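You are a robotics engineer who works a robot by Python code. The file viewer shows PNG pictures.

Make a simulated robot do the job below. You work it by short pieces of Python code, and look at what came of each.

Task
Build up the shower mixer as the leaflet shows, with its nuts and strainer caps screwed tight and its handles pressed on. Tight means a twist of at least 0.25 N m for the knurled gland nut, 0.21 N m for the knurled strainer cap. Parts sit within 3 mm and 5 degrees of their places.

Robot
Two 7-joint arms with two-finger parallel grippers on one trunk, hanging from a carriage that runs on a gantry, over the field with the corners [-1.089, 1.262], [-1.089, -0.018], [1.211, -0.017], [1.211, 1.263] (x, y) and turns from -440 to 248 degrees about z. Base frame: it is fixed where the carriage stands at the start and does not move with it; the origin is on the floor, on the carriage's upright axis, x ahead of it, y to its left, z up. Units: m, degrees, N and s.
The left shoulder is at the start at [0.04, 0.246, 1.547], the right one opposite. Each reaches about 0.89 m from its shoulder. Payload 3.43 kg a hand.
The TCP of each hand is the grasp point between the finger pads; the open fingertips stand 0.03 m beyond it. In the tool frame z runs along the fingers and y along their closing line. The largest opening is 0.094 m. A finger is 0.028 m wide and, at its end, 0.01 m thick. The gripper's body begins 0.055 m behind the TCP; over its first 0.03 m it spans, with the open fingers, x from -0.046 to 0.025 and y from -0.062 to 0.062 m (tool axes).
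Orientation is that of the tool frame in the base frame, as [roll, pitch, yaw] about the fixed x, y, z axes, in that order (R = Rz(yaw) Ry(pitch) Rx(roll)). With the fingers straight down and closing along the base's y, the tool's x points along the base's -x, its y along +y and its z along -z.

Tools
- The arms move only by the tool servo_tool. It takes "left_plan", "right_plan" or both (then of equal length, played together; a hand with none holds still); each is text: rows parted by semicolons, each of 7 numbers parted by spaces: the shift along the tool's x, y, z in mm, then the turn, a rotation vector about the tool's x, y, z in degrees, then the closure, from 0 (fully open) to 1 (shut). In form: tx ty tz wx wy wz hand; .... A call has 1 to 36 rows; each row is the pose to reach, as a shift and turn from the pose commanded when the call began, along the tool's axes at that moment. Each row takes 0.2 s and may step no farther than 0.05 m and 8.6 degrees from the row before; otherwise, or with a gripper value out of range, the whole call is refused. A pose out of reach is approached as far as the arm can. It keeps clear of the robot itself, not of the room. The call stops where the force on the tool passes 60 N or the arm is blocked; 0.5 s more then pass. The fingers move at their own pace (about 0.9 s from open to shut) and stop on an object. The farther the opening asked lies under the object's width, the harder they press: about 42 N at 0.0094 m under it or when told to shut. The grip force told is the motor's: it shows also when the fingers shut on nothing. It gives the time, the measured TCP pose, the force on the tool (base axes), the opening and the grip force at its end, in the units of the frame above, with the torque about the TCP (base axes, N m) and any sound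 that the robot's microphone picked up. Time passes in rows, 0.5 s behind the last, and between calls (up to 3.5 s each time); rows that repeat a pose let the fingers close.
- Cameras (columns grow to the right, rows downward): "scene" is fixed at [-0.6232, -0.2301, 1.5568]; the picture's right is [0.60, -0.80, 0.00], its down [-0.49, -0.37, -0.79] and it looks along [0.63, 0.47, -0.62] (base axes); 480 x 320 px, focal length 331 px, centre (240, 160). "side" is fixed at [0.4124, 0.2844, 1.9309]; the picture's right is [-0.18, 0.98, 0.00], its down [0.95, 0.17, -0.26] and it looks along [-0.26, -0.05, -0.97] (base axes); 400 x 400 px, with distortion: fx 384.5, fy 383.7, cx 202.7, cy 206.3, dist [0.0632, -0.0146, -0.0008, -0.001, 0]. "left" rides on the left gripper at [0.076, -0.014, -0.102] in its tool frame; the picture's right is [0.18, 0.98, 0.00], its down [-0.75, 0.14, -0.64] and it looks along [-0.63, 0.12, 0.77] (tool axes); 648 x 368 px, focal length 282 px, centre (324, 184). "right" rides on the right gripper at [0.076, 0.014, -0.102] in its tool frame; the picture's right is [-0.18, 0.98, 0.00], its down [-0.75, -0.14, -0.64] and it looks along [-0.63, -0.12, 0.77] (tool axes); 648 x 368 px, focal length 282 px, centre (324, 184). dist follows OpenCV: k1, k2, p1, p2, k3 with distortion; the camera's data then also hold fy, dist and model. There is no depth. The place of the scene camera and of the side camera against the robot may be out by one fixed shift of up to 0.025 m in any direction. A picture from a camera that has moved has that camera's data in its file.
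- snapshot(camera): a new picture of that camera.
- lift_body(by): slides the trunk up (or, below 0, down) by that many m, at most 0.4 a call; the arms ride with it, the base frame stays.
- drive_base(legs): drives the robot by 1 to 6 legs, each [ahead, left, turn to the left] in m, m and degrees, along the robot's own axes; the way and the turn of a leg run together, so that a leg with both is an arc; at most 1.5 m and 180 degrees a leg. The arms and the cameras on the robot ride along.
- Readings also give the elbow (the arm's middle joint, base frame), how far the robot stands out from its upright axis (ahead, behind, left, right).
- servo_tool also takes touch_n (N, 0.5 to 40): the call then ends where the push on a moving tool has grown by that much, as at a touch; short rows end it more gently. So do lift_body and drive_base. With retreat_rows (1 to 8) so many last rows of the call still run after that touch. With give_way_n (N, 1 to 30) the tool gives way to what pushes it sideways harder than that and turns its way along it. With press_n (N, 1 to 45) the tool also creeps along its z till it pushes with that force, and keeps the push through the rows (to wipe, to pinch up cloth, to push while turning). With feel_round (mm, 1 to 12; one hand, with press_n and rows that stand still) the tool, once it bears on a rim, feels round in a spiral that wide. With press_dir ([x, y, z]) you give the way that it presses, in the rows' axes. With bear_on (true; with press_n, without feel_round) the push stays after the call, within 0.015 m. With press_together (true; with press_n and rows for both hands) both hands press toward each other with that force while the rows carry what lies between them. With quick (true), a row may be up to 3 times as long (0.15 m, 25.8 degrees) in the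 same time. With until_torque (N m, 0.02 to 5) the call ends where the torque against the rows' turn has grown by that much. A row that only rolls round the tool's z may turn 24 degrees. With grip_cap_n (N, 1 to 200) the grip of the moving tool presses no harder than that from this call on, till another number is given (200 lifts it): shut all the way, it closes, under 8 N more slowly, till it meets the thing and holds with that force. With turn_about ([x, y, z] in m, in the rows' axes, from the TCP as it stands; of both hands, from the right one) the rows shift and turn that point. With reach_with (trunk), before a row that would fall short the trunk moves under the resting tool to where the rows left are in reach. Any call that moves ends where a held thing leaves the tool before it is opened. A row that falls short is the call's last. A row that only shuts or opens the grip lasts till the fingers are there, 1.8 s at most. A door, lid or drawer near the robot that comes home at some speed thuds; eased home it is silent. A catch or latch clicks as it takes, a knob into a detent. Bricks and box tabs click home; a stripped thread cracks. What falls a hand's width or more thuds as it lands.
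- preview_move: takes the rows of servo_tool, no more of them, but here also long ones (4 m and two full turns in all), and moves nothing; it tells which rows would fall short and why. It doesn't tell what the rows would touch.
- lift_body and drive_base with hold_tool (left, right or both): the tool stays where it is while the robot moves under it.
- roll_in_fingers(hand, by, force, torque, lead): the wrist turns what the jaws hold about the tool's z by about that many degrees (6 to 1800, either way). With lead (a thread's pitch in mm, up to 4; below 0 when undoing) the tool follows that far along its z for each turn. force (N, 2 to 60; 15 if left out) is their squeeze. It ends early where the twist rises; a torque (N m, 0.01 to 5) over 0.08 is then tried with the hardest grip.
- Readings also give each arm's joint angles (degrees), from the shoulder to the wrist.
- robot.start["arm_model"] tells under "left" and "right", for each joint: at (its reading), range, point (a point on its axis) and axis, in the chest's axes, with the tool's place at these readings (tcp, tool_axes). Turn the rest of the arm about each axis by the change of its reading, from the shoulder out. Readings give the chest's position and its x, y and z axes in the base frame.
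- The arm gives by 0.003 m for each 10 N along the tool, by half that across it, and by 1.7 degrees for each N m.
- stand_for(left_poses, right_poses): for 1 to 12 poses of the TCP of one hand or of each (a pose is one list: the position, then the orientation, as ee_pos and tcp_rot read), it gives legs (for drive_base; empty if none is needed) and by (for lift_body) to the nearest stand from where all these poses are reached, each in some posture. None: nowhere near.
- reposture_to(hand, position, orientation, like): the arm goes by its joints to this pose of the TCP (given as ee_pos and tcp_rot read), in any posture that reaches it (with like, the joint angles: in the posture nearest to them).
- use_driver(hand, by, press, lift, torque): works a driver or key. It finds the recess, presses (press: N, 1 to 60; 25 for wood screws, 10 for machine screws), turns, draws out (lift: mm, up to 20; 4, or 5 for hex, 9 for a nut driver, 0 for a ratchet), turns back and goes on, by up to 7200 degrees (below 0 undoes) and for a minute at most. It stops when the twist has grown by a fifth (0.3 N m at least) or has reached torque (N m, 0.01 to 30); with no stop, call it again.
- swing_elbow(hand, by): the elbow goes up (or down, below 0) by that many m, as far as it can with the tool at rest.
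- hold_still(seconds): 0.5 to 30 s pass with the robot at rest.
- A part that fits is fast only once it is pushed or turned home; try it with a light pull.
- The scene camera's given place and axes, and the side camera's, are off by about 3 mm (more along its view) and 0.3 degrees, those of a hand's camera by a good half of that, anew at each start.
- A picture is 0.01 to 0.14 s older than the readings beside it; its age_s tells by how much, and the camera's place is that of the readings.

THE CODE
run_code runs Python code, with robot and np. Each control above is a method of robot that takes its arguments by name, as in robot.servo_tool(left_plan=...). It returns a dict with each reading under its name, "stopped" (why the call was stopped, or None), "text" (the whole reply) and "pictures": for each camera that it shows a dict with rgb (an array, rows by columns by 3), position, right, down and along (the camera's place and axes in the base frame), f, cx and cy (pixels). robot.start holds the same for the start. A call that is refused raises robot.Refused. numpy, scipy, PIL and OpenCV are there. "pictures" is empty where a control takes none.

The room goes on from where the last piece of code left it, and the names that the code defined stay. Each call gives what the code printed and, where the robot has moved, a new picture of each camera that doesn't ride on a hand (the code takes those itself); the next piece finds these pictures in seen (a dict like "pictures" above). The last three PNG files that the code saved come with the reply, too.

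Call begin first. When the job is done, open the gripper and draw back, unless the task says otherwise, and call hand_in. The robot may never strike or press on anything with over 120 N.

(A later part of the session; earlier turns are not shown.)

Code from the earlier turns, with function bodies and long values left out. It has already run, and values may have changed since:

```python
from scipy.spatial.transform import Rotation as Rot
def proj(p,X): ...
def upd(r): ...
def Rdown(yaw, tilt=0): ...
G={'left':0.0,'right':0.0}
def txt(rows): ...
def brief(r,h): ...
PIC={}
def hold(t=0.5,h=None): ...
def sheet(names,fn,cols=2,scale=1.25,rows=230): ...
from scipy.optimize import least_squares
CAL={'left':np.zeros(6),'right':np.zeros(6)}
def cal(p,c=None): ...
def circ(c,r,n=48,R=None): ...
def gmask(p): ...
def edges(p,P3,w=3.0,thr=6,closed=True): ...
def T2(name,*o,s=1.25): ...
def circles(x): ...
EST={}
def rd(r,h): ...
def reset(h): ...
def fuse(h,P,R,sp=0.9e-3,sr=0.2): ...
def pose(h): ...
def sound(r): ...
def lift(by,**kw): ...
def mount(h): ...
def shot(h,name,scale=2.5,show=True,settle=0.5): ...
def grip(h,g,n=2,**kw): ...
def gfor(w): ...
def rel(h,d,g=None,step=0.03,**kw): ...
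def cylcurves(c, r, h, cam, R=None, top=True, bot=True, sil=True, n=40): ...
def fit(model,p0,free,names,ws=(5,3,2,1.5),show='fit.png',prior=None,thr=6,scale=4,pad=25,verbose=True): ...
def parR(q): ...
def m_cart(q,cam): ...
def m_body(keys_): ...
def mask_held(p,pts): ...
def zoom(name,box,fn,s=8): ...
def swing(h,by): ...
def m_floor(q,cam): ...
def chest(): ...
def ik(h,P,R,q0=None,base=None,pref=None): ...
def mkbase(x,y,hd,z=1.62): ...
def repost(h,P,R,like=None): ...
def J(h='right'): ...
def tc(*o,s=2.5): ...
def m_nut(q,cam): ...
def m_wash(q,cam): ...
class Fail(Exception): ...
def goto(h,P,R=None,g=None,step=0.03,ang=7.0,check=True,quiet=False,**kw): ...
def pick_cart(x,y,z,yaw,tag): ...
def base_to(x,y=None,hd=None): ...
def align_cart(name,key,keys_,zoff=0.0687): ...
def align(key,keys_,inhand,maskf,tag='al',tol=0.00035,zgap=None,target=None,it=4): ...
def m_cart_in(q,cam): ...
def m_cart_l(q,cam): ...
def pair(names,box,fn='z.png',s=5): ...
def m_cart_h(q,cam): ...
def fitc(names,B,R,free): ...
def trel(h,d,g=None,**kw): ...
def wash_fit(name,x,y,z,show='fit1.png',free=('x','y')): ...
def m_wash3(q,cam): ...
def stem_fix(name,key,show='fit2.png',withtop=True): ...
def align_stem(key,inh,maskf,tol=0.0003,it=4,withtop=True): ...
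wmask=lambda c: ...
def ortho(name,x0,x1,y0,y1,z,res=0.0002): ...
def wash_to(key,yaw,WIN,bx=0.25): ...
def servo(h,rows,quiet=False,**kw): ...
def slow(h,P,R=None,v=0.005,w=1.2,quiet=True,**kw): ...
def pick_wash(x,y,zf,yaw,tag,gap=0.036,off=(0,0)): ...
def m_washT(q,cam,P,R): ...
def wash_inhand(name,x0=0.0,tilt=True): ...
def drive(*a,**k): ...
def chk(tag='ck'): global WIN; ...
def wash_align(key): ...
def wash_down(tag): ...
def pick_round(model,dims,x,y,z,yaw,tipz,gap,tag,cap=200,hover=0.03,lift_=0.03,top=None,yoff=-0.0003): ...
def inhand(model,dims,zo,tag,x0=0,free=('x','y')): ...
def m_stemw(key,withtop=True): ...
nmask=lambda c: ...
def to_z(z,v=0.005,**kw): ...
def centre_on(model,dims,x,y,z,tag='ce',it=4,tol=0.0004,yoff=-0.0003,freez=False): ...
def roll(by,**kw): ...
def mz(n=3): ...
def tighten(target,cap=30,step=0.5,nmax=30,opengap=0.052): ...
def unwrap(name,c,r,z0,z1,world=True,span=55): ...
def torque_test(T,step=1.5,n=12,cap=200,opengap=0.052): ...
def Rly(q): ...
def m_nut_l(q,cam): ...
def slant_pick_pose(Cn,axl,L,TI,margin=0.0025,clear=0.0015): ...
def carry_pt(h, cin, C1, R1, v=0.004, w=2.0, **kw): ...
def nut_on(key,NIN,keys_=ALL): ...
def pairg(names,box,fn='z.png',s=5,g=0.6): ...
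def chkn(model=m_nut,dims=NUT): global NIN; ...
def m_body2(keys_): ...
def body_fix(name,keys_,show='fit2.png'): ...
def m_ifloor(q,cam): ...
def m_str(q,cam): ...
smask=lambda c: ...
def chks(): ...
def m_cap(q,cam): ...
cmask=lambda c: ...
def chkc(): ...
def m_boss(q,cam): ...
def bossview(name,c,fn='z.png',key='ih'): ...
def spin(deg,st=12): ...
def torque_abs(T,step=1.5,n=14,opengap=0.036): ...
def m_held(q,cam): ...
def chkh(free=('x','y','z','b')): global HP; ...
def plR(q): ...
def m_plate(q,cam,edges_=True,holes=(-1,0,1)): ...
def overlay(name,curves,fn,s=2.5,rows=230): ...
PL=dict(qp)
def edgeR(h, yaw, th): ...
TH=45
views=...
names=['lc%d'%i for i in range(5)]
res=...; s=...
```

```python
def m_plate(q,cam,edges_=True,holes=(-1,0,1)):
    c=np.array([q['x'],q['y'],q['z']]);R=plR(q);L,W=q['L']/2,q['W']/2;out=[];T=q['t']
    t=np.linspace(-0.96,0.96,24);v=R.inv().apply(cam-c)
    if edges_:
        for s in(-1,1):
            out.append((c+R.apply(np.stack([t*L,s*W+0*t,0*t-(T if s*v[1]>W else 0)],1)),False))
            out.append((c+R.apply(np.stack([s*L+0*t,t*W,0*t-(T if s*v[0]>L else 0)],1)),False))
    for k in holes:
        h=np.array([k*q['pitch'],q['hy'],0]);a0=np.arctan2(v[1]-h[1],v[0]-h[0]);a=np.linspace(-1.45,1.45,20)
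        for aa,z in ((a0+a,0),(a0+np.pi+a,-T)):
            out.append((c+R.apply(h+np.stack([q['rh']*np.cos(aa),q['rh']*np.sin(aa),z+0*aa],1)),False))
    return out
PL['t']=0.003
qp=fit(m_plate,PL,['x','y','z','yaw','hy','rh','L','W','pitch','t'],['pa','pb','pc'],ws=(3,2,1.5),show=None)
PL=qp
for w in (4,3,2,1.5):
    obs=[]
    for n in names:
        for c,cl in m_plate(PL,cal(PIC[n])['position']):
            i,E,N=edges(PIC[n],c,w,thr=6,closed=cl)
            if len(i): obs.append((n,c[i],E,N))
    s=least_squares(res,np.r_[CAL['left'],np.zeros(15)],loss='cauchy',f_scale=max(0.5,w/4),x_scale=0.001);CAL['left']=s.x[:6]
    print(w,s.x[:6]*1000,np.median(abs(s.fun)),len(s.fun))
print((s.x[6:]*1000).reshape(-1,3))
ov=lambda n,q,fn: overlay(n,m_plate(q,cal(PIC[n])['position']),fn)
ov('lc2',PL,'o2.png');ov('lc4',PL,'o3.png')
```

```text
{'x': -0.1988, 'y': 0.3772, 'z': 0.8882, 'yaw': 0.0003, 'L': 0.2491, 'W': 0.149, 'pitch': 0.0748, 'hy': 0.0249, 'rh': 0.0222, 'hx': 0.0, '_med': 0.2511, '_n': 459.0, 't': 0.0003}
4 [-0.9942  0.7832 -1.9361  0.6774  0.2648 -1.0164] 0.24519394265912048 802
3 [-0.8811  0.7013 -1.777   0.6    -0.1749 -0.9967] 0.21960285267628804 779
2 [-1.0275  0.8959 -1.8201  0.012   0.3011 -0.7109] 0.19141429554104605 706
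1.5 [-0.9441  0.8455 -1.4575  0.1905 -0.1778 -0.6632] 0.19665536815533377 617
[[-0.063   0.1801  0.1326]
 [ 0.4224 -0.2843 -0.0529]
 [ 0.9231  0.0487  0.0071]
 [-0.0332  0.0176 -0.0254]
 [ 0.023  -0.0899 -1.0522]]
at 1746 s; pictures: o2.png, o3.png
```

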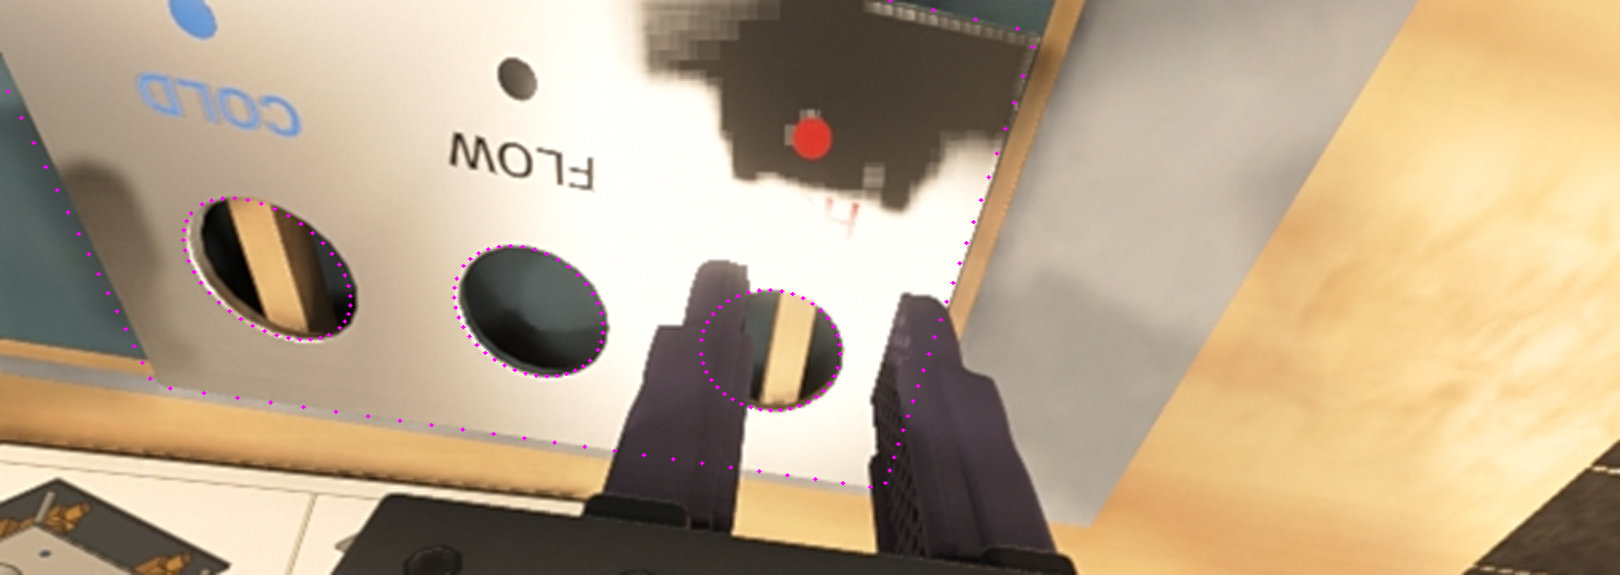

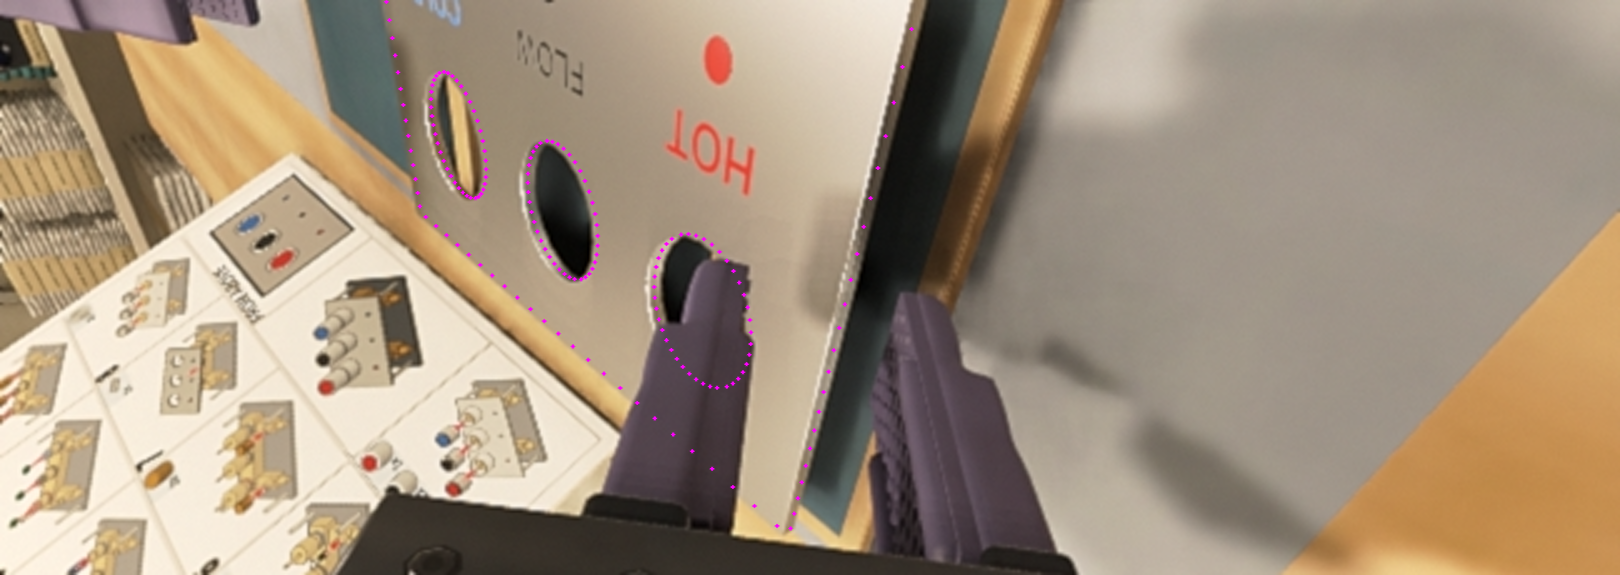

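```python
PL['t']=0.003;PL['z']=0.888
HS=('left','right')
def servo2(rows,quiet=False,**kw):
    r=upd(robot.servo_tool(left_plan=txt(rows['left']),right_plan=txt(rows['right']),**kw))
    for h in HS:
        G[h]=rows[h][-1][6]
        if r['stopped'] or 'out of reach' in r['text'] or any(k in kw for k in('press_n','give_way_n','turn_about','reach_with')): reset(h)
        else:
            e=EST[h];d=np.array(rows[h][-1][:3])/1000;w=np.array(rows[h][-1][3:6])
            e['P']=e['P']+e['R'].apply(d);e['R']=e['R']*Rot.from_rotvec(w,degrees=True)
            e['vp']+=(0.15e-3)**2+(np.linalg.norm(d)*0.01)**2;e['vr']+=0.03**2+(np.linalg.norm(w)*0.004)**2
            if np.linalg.norm(d)>2e-4 or np.linalg.norm(w)>0.1: fuse(h,*rd(r,h),sp=0.7e-3,sr=0.15)
        if not quiet or r['stopped']: brief(r,h)
    sound(r);return r
def edge_pose(h,s=0.0085,up=0.0,back=0.0):
    sg=1 if h=='right' else -1;R=edgeR(h,90+np.degrees(PL['yaw']*10),TH);d=R.apply([0,0,1]);n=R.apply([0,sg,0])
    E=np.array([PL['x']+sg*0.1248,0.375,PL['z']-0.003]);g=(0.003+s*np.sin(np.radians(TH)))/np.cos(np.radians(TH))
    return E+s*d+(g/2+up)*n-(0.03+back)*d,R,g,n
for h in HS:
    P,R,g,n=edge_pose(h,up=0.001,back=0.022);print(h,P,g,n)
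    goto(h,P,R,g=gfor(0.018),step=0.01,quiet=True);grip(h,gfor(0.018),quiet=True)
    shot(h,'e'+h[0],show=False)
    q=fit(m_plate,dict(PL,t=0.003 if h=='left' else 0.0003),['x','y','z'],['e'+h[0]],ws=(3,2,1.5),show=None,verbose=False);print('plate seen off',(np.array([q['x']-PL['x'],q['y']-PL['y'],q['z']-PL['z']])*1000).round(1),q['_med'])
    P,R,g,n=edge_pose(h,up=0.001)
    r=goto(h,P,R,step=0.0015,touch_n=3);J(h)
    shot(h,'e'+h[0],show=False);zoom('e'+h[0],(264,60,384,160),h+'.png',8)
```

```text
left [-0.3492  0.3749  0.921 ] 0.012742640687119283 [0.7071 0.0018 0.7071]
plate seen off [-1.5 -0.5  0.8] 0.275755727841442
left t 1751.0 pos [-0.3336, 0.3741, 0.9051] rot [-134.8, 0.0, -90.0] F [1.6, -0.6, 0.9] M [-0.02, -0.02, 0.01] gap 0.0187 gf 0.0 stop None
[25.3, 44.3, -73.5, 82.8, -34.4, 8.2, 103.9]
right [-0.0485  0.3751  0.921 ] 0.012742640687119283 [-0.7071 -0.0018  0.7071]
plate seen off [-1.  -0.1  0.8] 0.16636416243284624
right t 1757.3 pos [-0.0636, 0.3756, 0.9051] rot [135.1, 0.1, -90.0] F [0.0, 0.7, -1.1] M [0.02, -0.01, 0.0] gap 0.0176 gf 0.1 stop None
[1.7, 25.3, -21.1, 76.3, -66.2, -14.6, 78.2]
at 1758 s; pictures: scene, side, left.png, right.png
```

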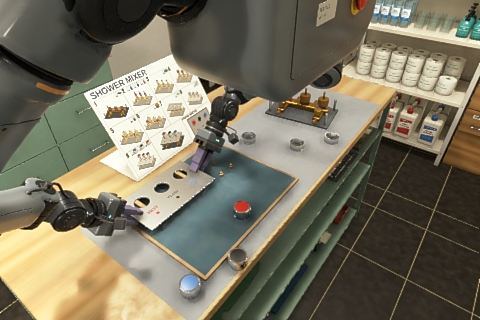

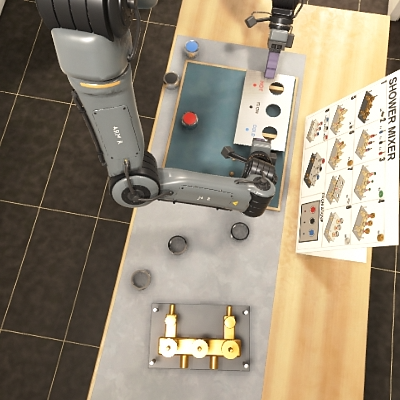

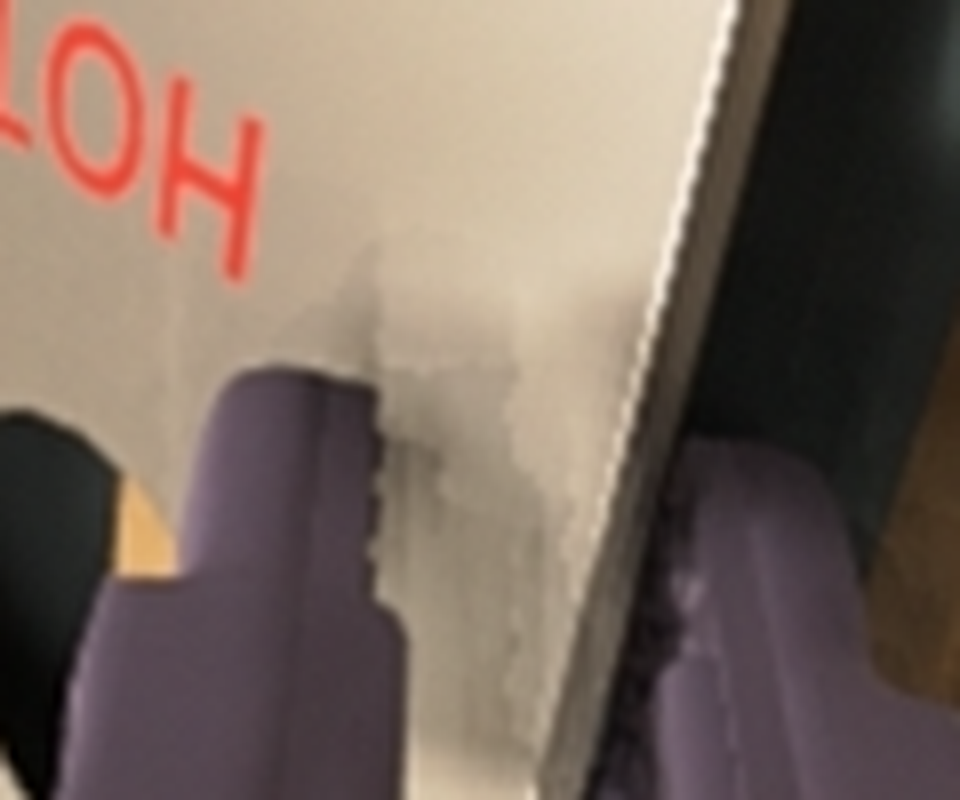

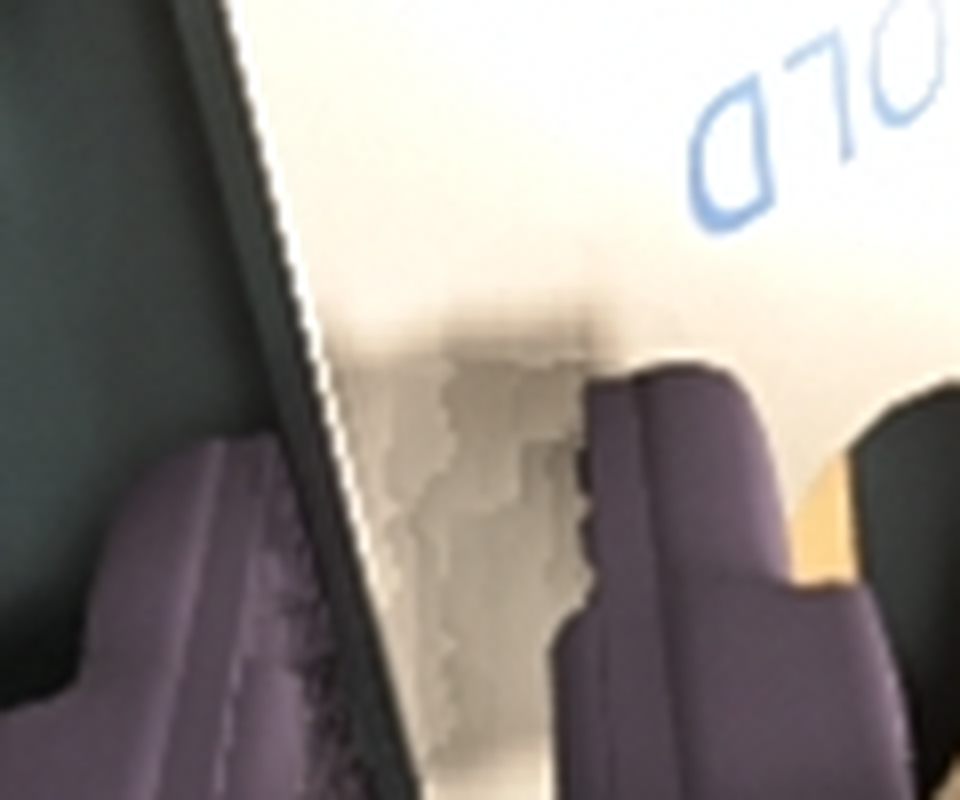

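```python
def grip2(g,n=3,**kw): return servo2({h:[[0,0,0,0,0,0,g]]*n for h in HS},**kw)
def st(t=0.5):
    r=hold(t)
    for h in HS: print(' ',h,r[h+'_ee_pos'],r[h+'_tcp_rot'],'F',r[h+'_mean force'],'M',r[h+'_moment'],'gap',r[h+'_finger_gap'],r[h+'_gripper_force'])
    return r
st(1.0)
grip2(1.0,grip_cap_n=20,quiet=True);st(1.0)
for h in HS: shot(h,'e'+h[0],show=False);zoom('e'+h[0],(264,60,384,160),h+'.png',8)
```

```text
left [-0.3347, 0.3747, 0.9048] [-134.8, 0.0, -89.9] F [0.21, 0.19, 0.15] M [-0.01, 0.0, 0.02] gap 0.0187 0.1
  right [-0.0635, 0.3757, 0.9052] [135.1, 0.1, -90.0] F [-0.18, 0.33, 0.34] M [-0.02, 0.03, 0.0] gap 0.0176 0.1
  left [-0.335, 0.3747, 0.905] [-134.8, -0.3, -89.9] F [-1.54, -0.14, -0.05] M [0.07, -0.27, 0.01] gap 0.0148 18.7
  right [-0.0631, 0.3755, 0.9058] [134.7, 0.0, -90.1] F [1.19, -0.13, 0.24] M [0.0, 0.2, 0.0] gap 0.0135 18.7
at 1762 s; pictures: scene, side, left.png, right.png
```

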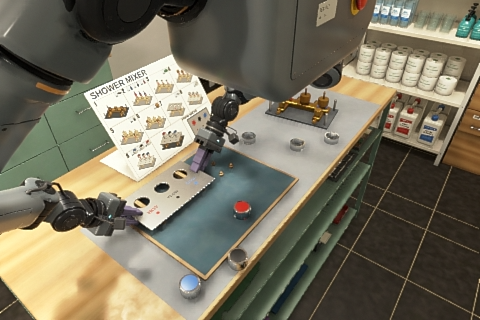

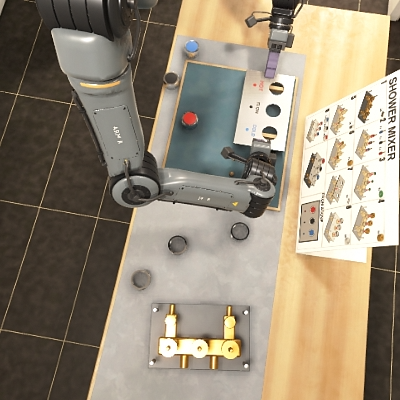

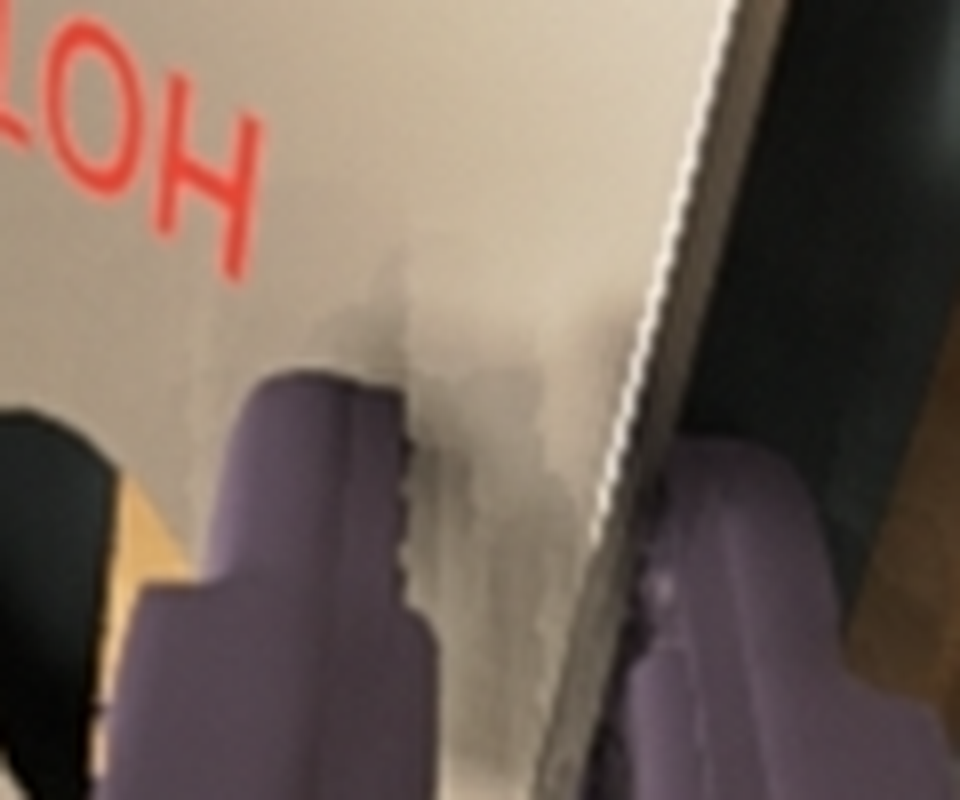

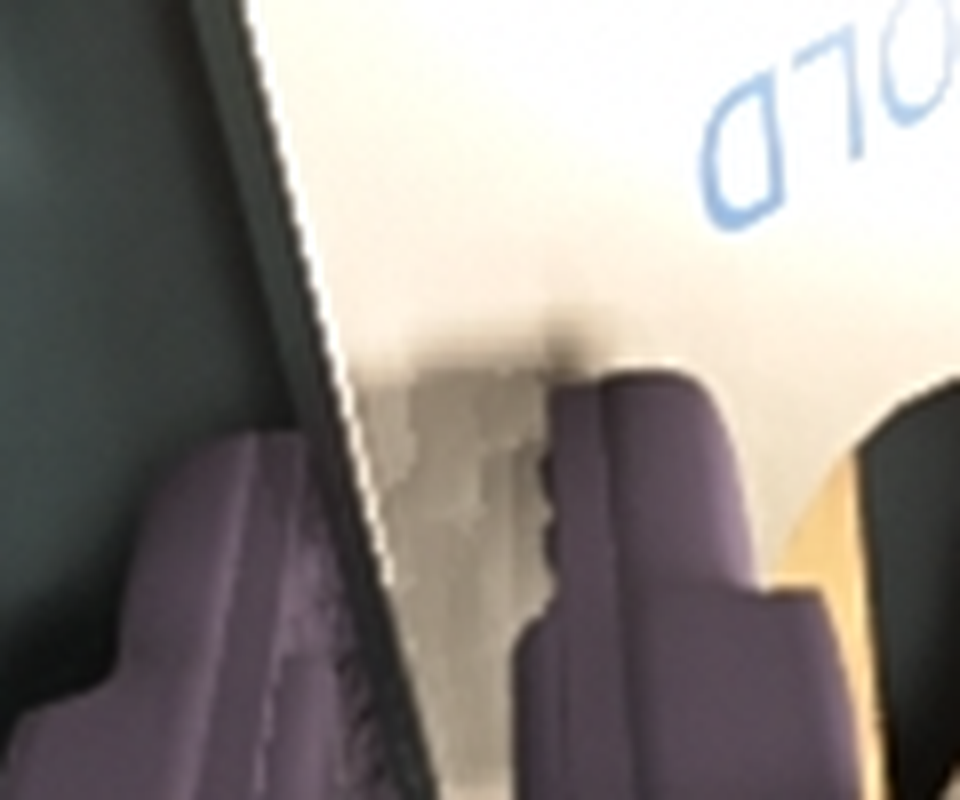

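```python
grip2(1.0,grip_cap_n=200,quiet=True);st(1.0)
lift(0.010);st(1.0);st(5.0)
for h in HS: shot(h,'e'+h[0],show=False);zoom('e'+h[0],(264,60,384,160),h+'.png',8)
```

```text
left t 1763.6 pos [-0.3448, 0.3771, 0.9096] rot [-133.8, 0.1, -89.7] F [-10.8, -0.5, 9.4] M [0.06, 0.03, -0.03] gap 0.0016 gf 6.4 stop stopped in row 3 (right hand): the held thing left the tool; the commanded pose is now the measured one
right t 1763.6 pos [-0.0542, 0.3801, 0.9123] rot [135.2, 0.1, -90.0] F [9.4, -0.9, 2.4] M [0.04, -0.17, -0.14] gap 0.0001 gf 32.9 stop stopped in row 3 (right hand): the held thing left the tool; the commanded pose is now the measured one
   >> stopped in row 3 (right hand): the held thing left the tool; the commanded pose is now the measured one
  left [-0.3446, 0.3772, 0.9097] [-134.1, -0.1, -89.7] F [-10.93, -1.38, 9.9] M [0.01, -0.01, -0.04] gap 0.0016 5.3
  right [-0.0544, 0.3801, 0.9124] [135.5, 0.1, -89.9] F [8.79, -0.32, 3.46] M [0.0, -0.16, 0.13] gap 0.0001 32.6
   >> stopped: the held thing left the tool; the commanded pose is now the measured one
chest [-0.1982, 0.0401, 1.5195] the held thing left the tool; the commanded pose is now the measured one [-0.3389, 0.3755, 0.9155] [-0.0592, 0.3783, 0.9195]
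  left [-0.339, 0.3754, 0.9154] [-133.9, -0.2, -89.8] F [0.11, 0.13, 0.19] M [0.02, 0.0, 0.04] gap 0.0004 0.1
  right [-0.059, 0.3783, 0.9194] [134.9, 0.1, -90.0] F [0.07, 0.05, -0.14] M [0.01, 0.02, -0.05] gap 0.0001 32.5
  left [-0.339, 0.3754, 0.9153] [-133.9, -0.2, -89.8] F [0.13, -0.07, 0.01] M [-0.01, 0.03, -0.01] gap 0.0004 0.0
  right [-0.059, 0.3783, 0.9193] [134.9, 0.1, -90.0] F [-0.02, 0.14, 0.16] M [0.03, 0.01, -0.02] gap 0.0001 32.5
at 1773 s; pictures: scene, side, left.png, right.png
```

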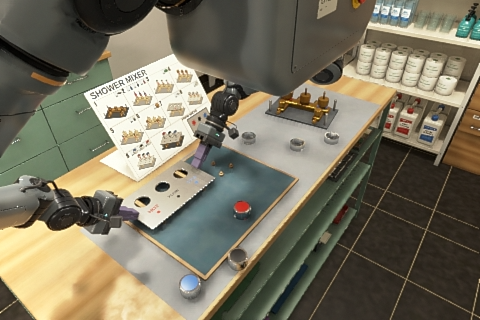

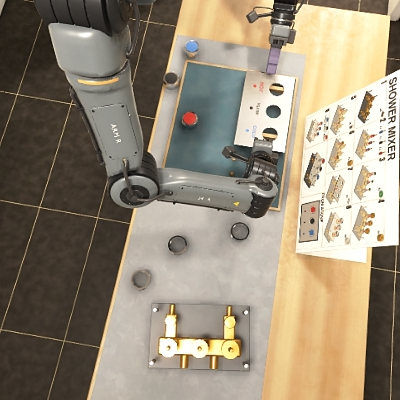

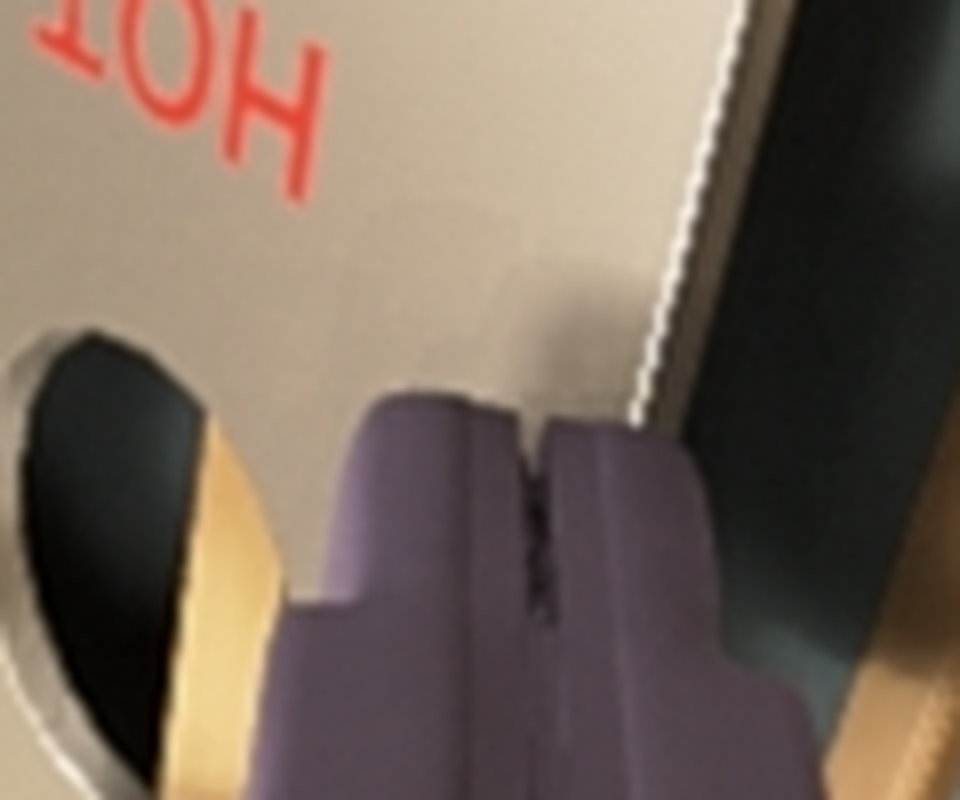

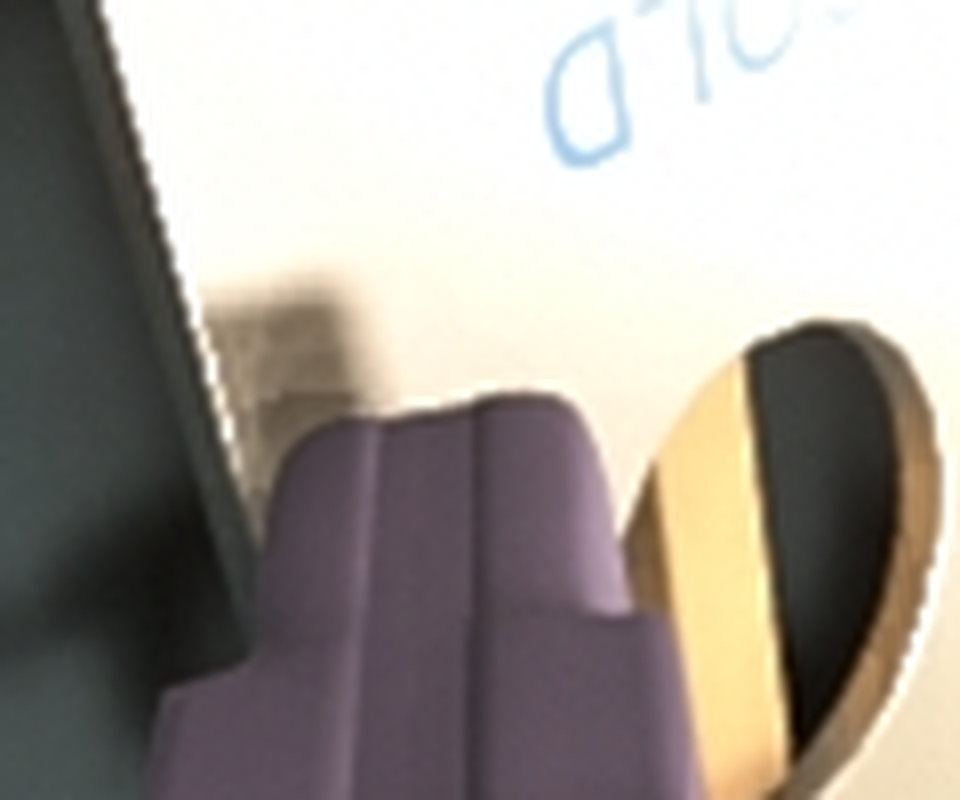

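```python
for h in HS:
    reset(h);P,R,g,n=edge_pose(h,up=0.001,back=0.028)
    goto(h,P,R,g=1.0,step=0.004,quiet=True);grip(h,gfor(0.018),quiet=True,n=3)
    P,R,g,n=edge_pose(h,up=0.001,back=0.022);goto(h,P,R,quiet=True)
    shot(h,'e'+h[0],show=False)
    q=fit(m_plate,dict(PL,t=0.003 if h=='left' else 0.0003),['x','y','z','yaw'],['e'+h[0]],ws=(8,5,3,2,1.5),show=None,verbose=False);print('plate seen off',(np.array([q['x']-PL['x'],q['y']-PL['y'],q['z']-PL['z']])*1000).round(1),np.degrees(q['yaw']*10),q['_med'])
    ov('e'+h[0],q,h+'.png')
st()
```

```text
plate seen off [ 2.2  0.7 -0.2] 0.2542962294198199 0.4133626116791028
plate seen off [2.6 1.4 0.4] 0.11510941709370584 0.19261604576759486
  left [-0.3495, 0.3745, 0.9218] [-135.0, -0.2, -89.8] F [-0.26, 0.05, -0.05] M [0.01, 0.03, 0.0] gap 0.0181 0.1
  right [-0.0491, 0.3742, 0.9217] [134.9, 0.2, -89.5] F [0.07, 0.16, -0.47] M [0.0, 0.0, -0.03] gap 0.0176 0.0
at 1780 s; pictures: scene, side, left.png, right.png
```

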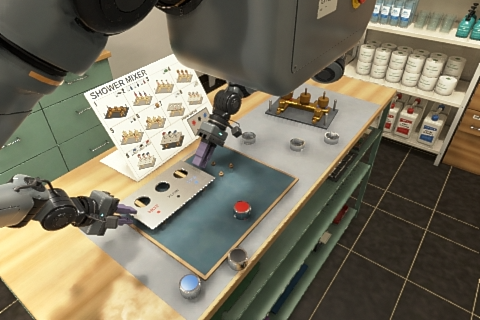

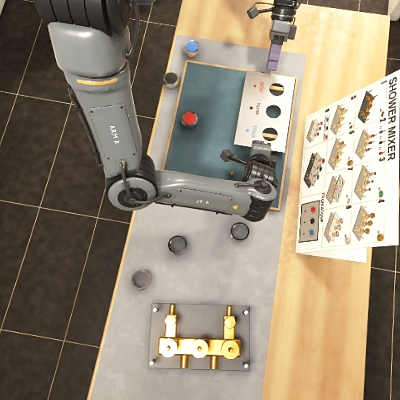

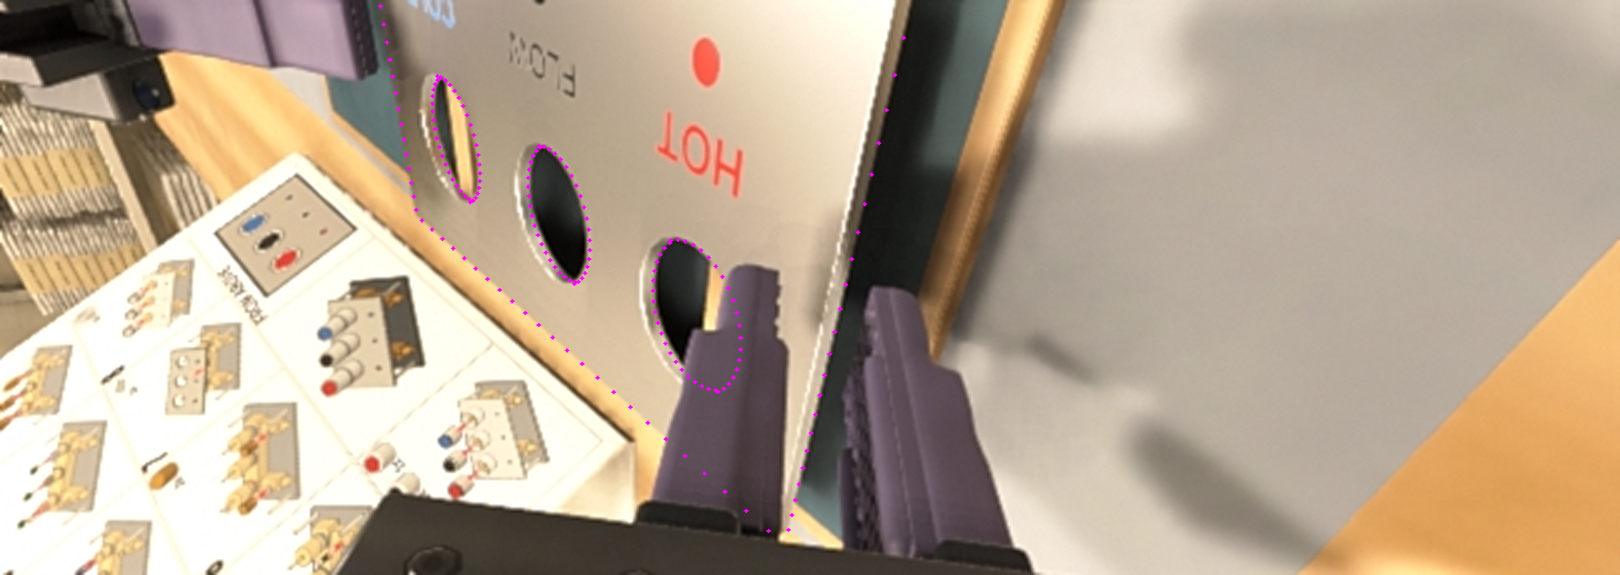

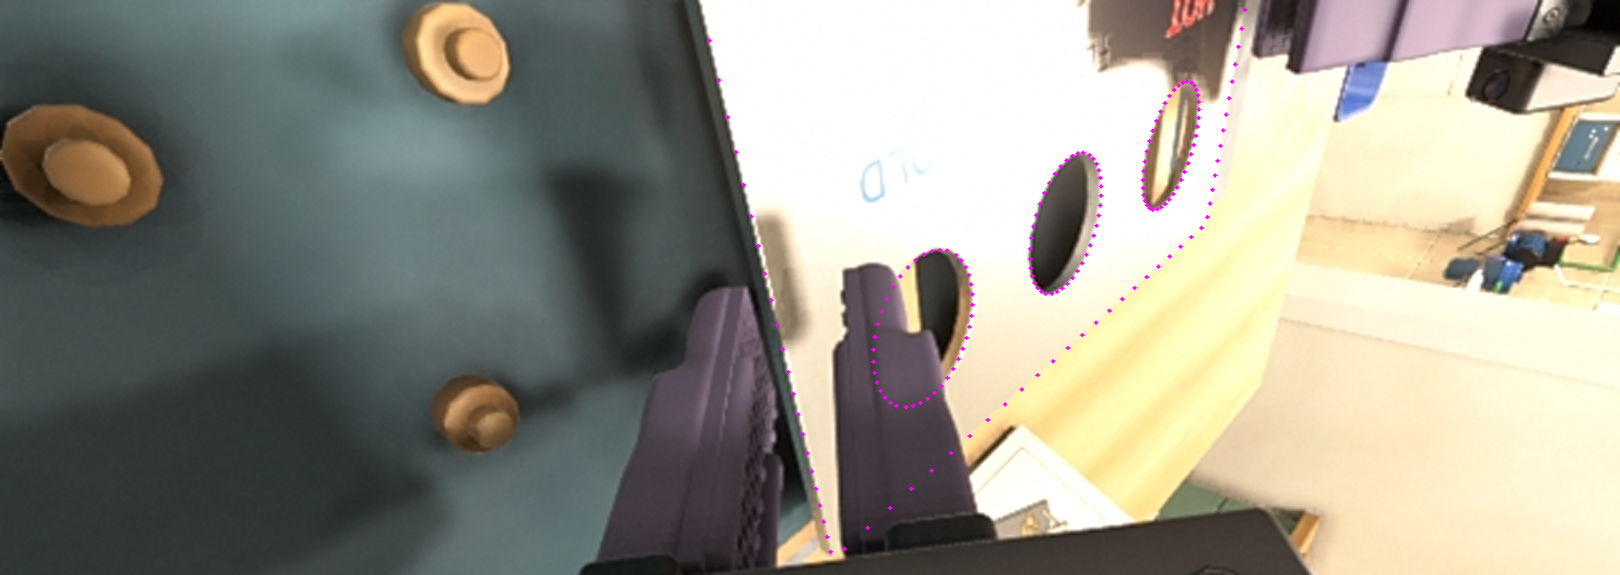

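```python
PL['x']=-0.1988+0.0028;PL['y']=0.3783;PL['t']=0.004
def edge_pose(h,s=0.0095,up=0.0,back=0.0):
    sg=1 if h=='right' else -1;R=edgeR(h,90+np.degrees(PL['yaw']*10),TH);d=R.apply([0,0,1]);n=R.apply([0,sg,0])
    E=np.array([PL['x']+sg*0.1248,PL['y']-0.003,PL['z']-0.004]);g=(0.004+s*np.sin(np.radians(TH)))/np.cos(np.radians(TH))
    return E+s*d+(g/2+up)*n-(0.03+back)*d,R,g,n
grip2(gfor(0.026),quiet=True);grip2(gfor(0.0205),quiet=True)
for h in HS:
    P,R,g,n=edge_pose(h,up=0.001,back=0.022);goto(h,P,R,quiet=True)
    P,R,g,n=edge_pose(h,up=0.001);r=goto(h,P,R,step=0.0015,touch_n=3);print(P,g)
st()
grip2(gfor(0.0135),grip_cap_n=12,quiet=True,n=4);st(1.0)
for h in HS: shot(h,'e'+h[0],show=False);zoom('e'+h[0],(264,60,384,160),h+'.png',8)
```

```text
left t 1786.7 pos [-0.3287, 0.3748, 0.9051] rot [-135.0, -0.2, -89.8] F [0.3, 0.5, -0.1] M [0.0, 0.03, 0.02] gap 0.02 gf 0.0 stop None
[-0.3292  0.3753  0.9046] 0.01515685424949238
right t 1790.8 pos [-0.0611, 0.376, 0.9032] rot [135.2, -0.3, -90.0] F [-0.3, 0.6, 0.2] M [0.02, 0.0, 0.01] gap 0.0202 gf 0.0 stop None
[-0.0628  0.3753  0.9046] 0.01515685424949238
  left [-0.3288, 0.3749, 0.9051] [-135.0, -0.2, -89.8] F [0.02, -0.15, 0.25] M [-0.02, 0.02, -0.02] gap 0.02 0.1
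  right [-0.0611, 0.3759, 0.9031] [135.2, -0.3, -90.0] F [0.24, -0.11, 0.08] M [-0.02, 0.0, 0.0] gap 0.0202 0.0
  left [-0.3291, 0.3749, 0.9049] [-134.9, -0.3, -90.0] F [-0.27, -0.05, -0.32] M [0.02, -0.16, -0.02] gap 0.0166 9.6
  right [-0.0625, 0.3755, 0.9037] [135.4, 0.1, -90.0] F [0.32, 0.6, 0.14] M [0.03, 0.12, 0.01] gap 0.0161 9.1
at 1795 s; pictures: scene, side, left.png, right.png
```

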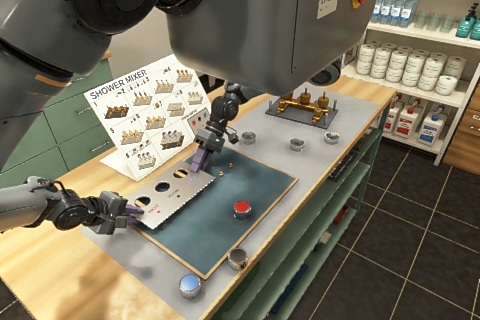

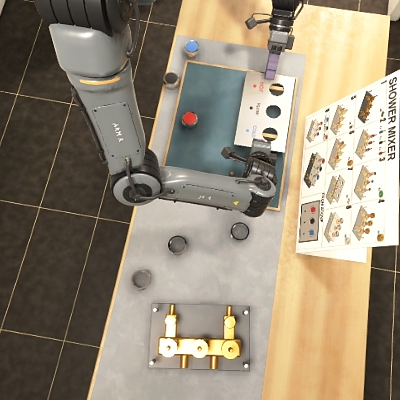

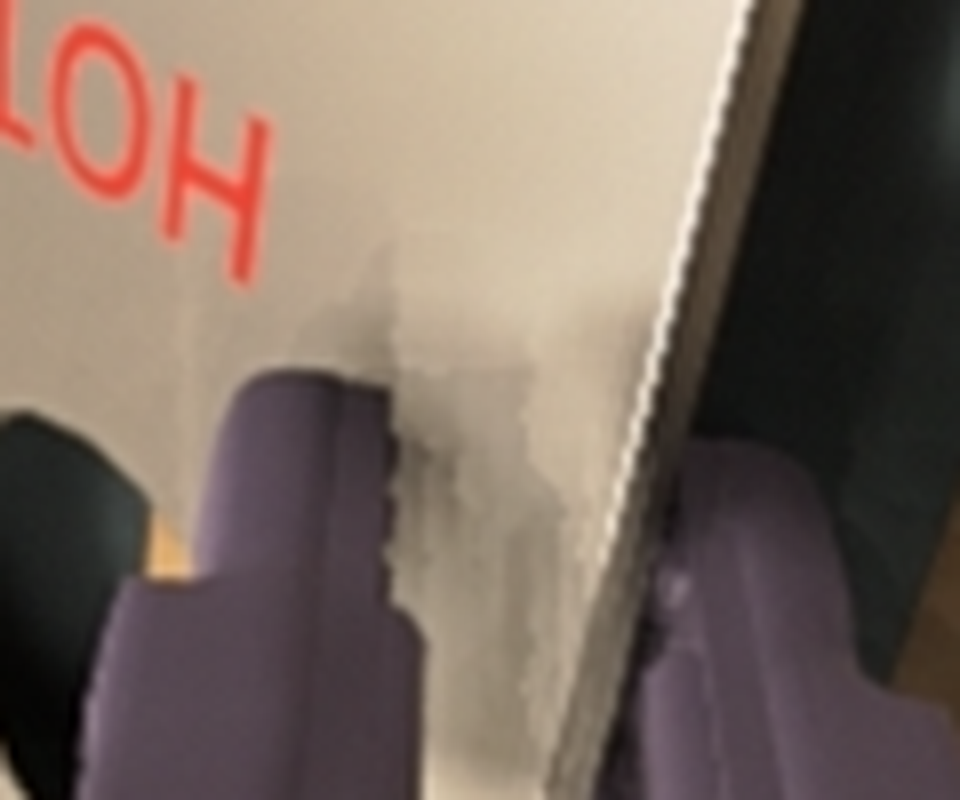

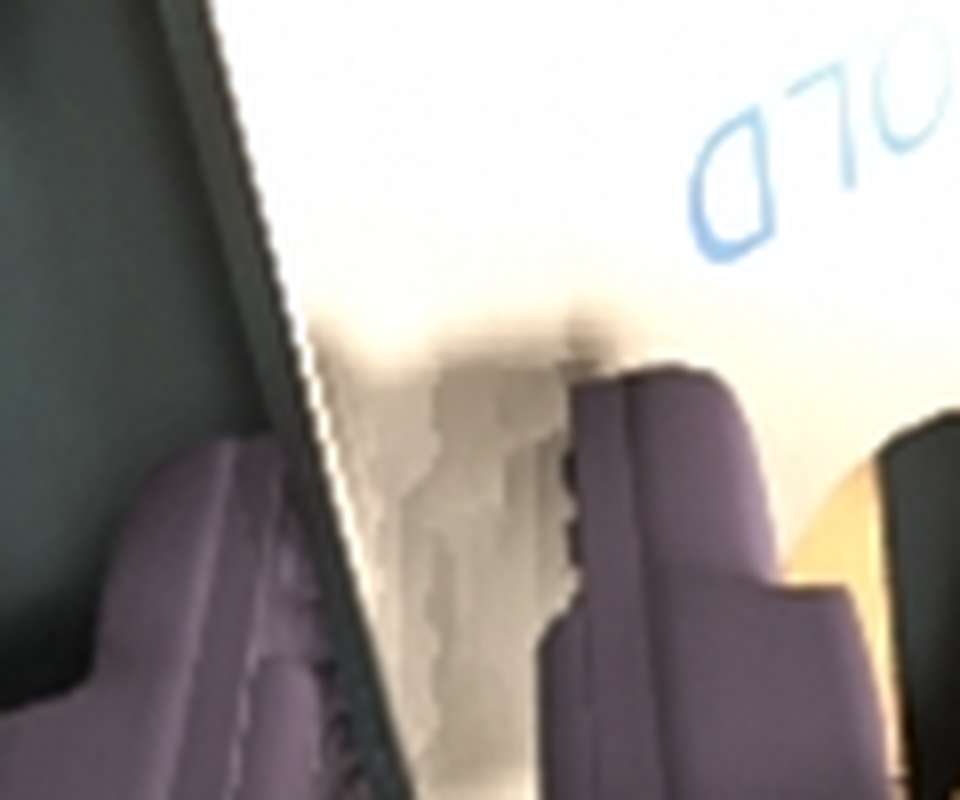

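```python
lift(0.010);st(2.0);st(8.0)
def platefit(tag,q0,free=('x','y','z','yaw','rx','ry'),ws=(4,3,2,1.5),hs=HS,model=None):
    for h in hs: shot(h,tag+h[0],show=False,settle=0.5 if h==hs[0] else 0)
    q=fit(model or m_plate,dict(dict(rx=0,ry=0),**q0),list(free),[tag+h[0] for h in hs],ws=ws,show=None,verbose=False,prior=dict(rx=0.003,ry=0.003,yaw=0.005))
    print('plate',np.round([q['x'],q['y'],q['z']],4),'yaw/rx/ry',np.degrees(np.array([q['yaw'],q['rx'],q['ry']])*10).round(2),round(q['_med'],2),q['_n'])
    for h in hs: ov(tag+h[0],q,h+'.png')
    return q
def m_plate_n(q,cam):
    # only edges that cannot be mistaken: far outer edges and near halves of the holes (all on the top face)
    c=np.array([q['x'],q['y'],q['z']]);R=plR(q);L,W=q['L']/2,q['W']/2;out=[]
    t=np.linspace(-0.96,0.96,24);v=R.inv().apply(cam-c)
    for s in(-1,1):
        if s*v[1]<W: out.append((c+R.apply(np.stack([t*L,s*W+0*t,0*t],1)),False))
        else: out.append((c+R.apply(np.stack([t*L,s*W+0*t,0*t],1)),False))
        out.append((c+R.apply(np.stack([s*L+0*t,t*W,0*t],1)),False))
    for k in (-1,0,1):
        h=np.array([k*q['pitch'],q['hy'],0]);a0=np.arctan2(v[1]-h[1],v[0]-h[0]);aa=a0+np.linspace(-1.9,1.9,30)
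        out.append((c+R.apply(h+np.stack([q['rh']*np.cos(aa),q['rh']*np.sin(aa),0*aa],1)),False))
    return out
qh=platefit('h0',dict(PL,z=0.898),model=m_plate_n)
```

```text
chest [-0.1973, 0.0394, 1.5284] None [-0.3288, 0.3753, 0.9133] [-0.0627, 0.3746, 0.9139]
  left [-0.3286, 0.3752, 0.9132] [-135.0, -0.2, -89.8] F [-1.32, -0.04, -0.92] M [0.02, -0.11, -0.01] gap 0.0166 9.4
  right [-0.0625, 0.3747, 0.9139] [135.3, 0.1, -89.9] F [1.51, 0.05, -1.14] M [-0.06, 0.07, 0.02] gap 0.0161 9.2
  left [-0.3286, 0.3752, 0.9132] [-135.0, -0.2, -89.8] F [-1.62, -0.01, -0.9] M [0.03, -0.08, 0.01] gap 0.0166 9.7
  right [-0.0625, 0.3747, 0.9138] [135.3, 0.1, -89.9] F [1.54, 0.06, -0.99] M [0.01, 0.09, -0.01] gap 0.0161 9.4
plate [-0.1962  0.3778  0.8984] yaw/rx/ry [ 0.15 -0.17  0.39] 0.32 222
at 1806 s; pictures: scene, side, left.png, right.png
```

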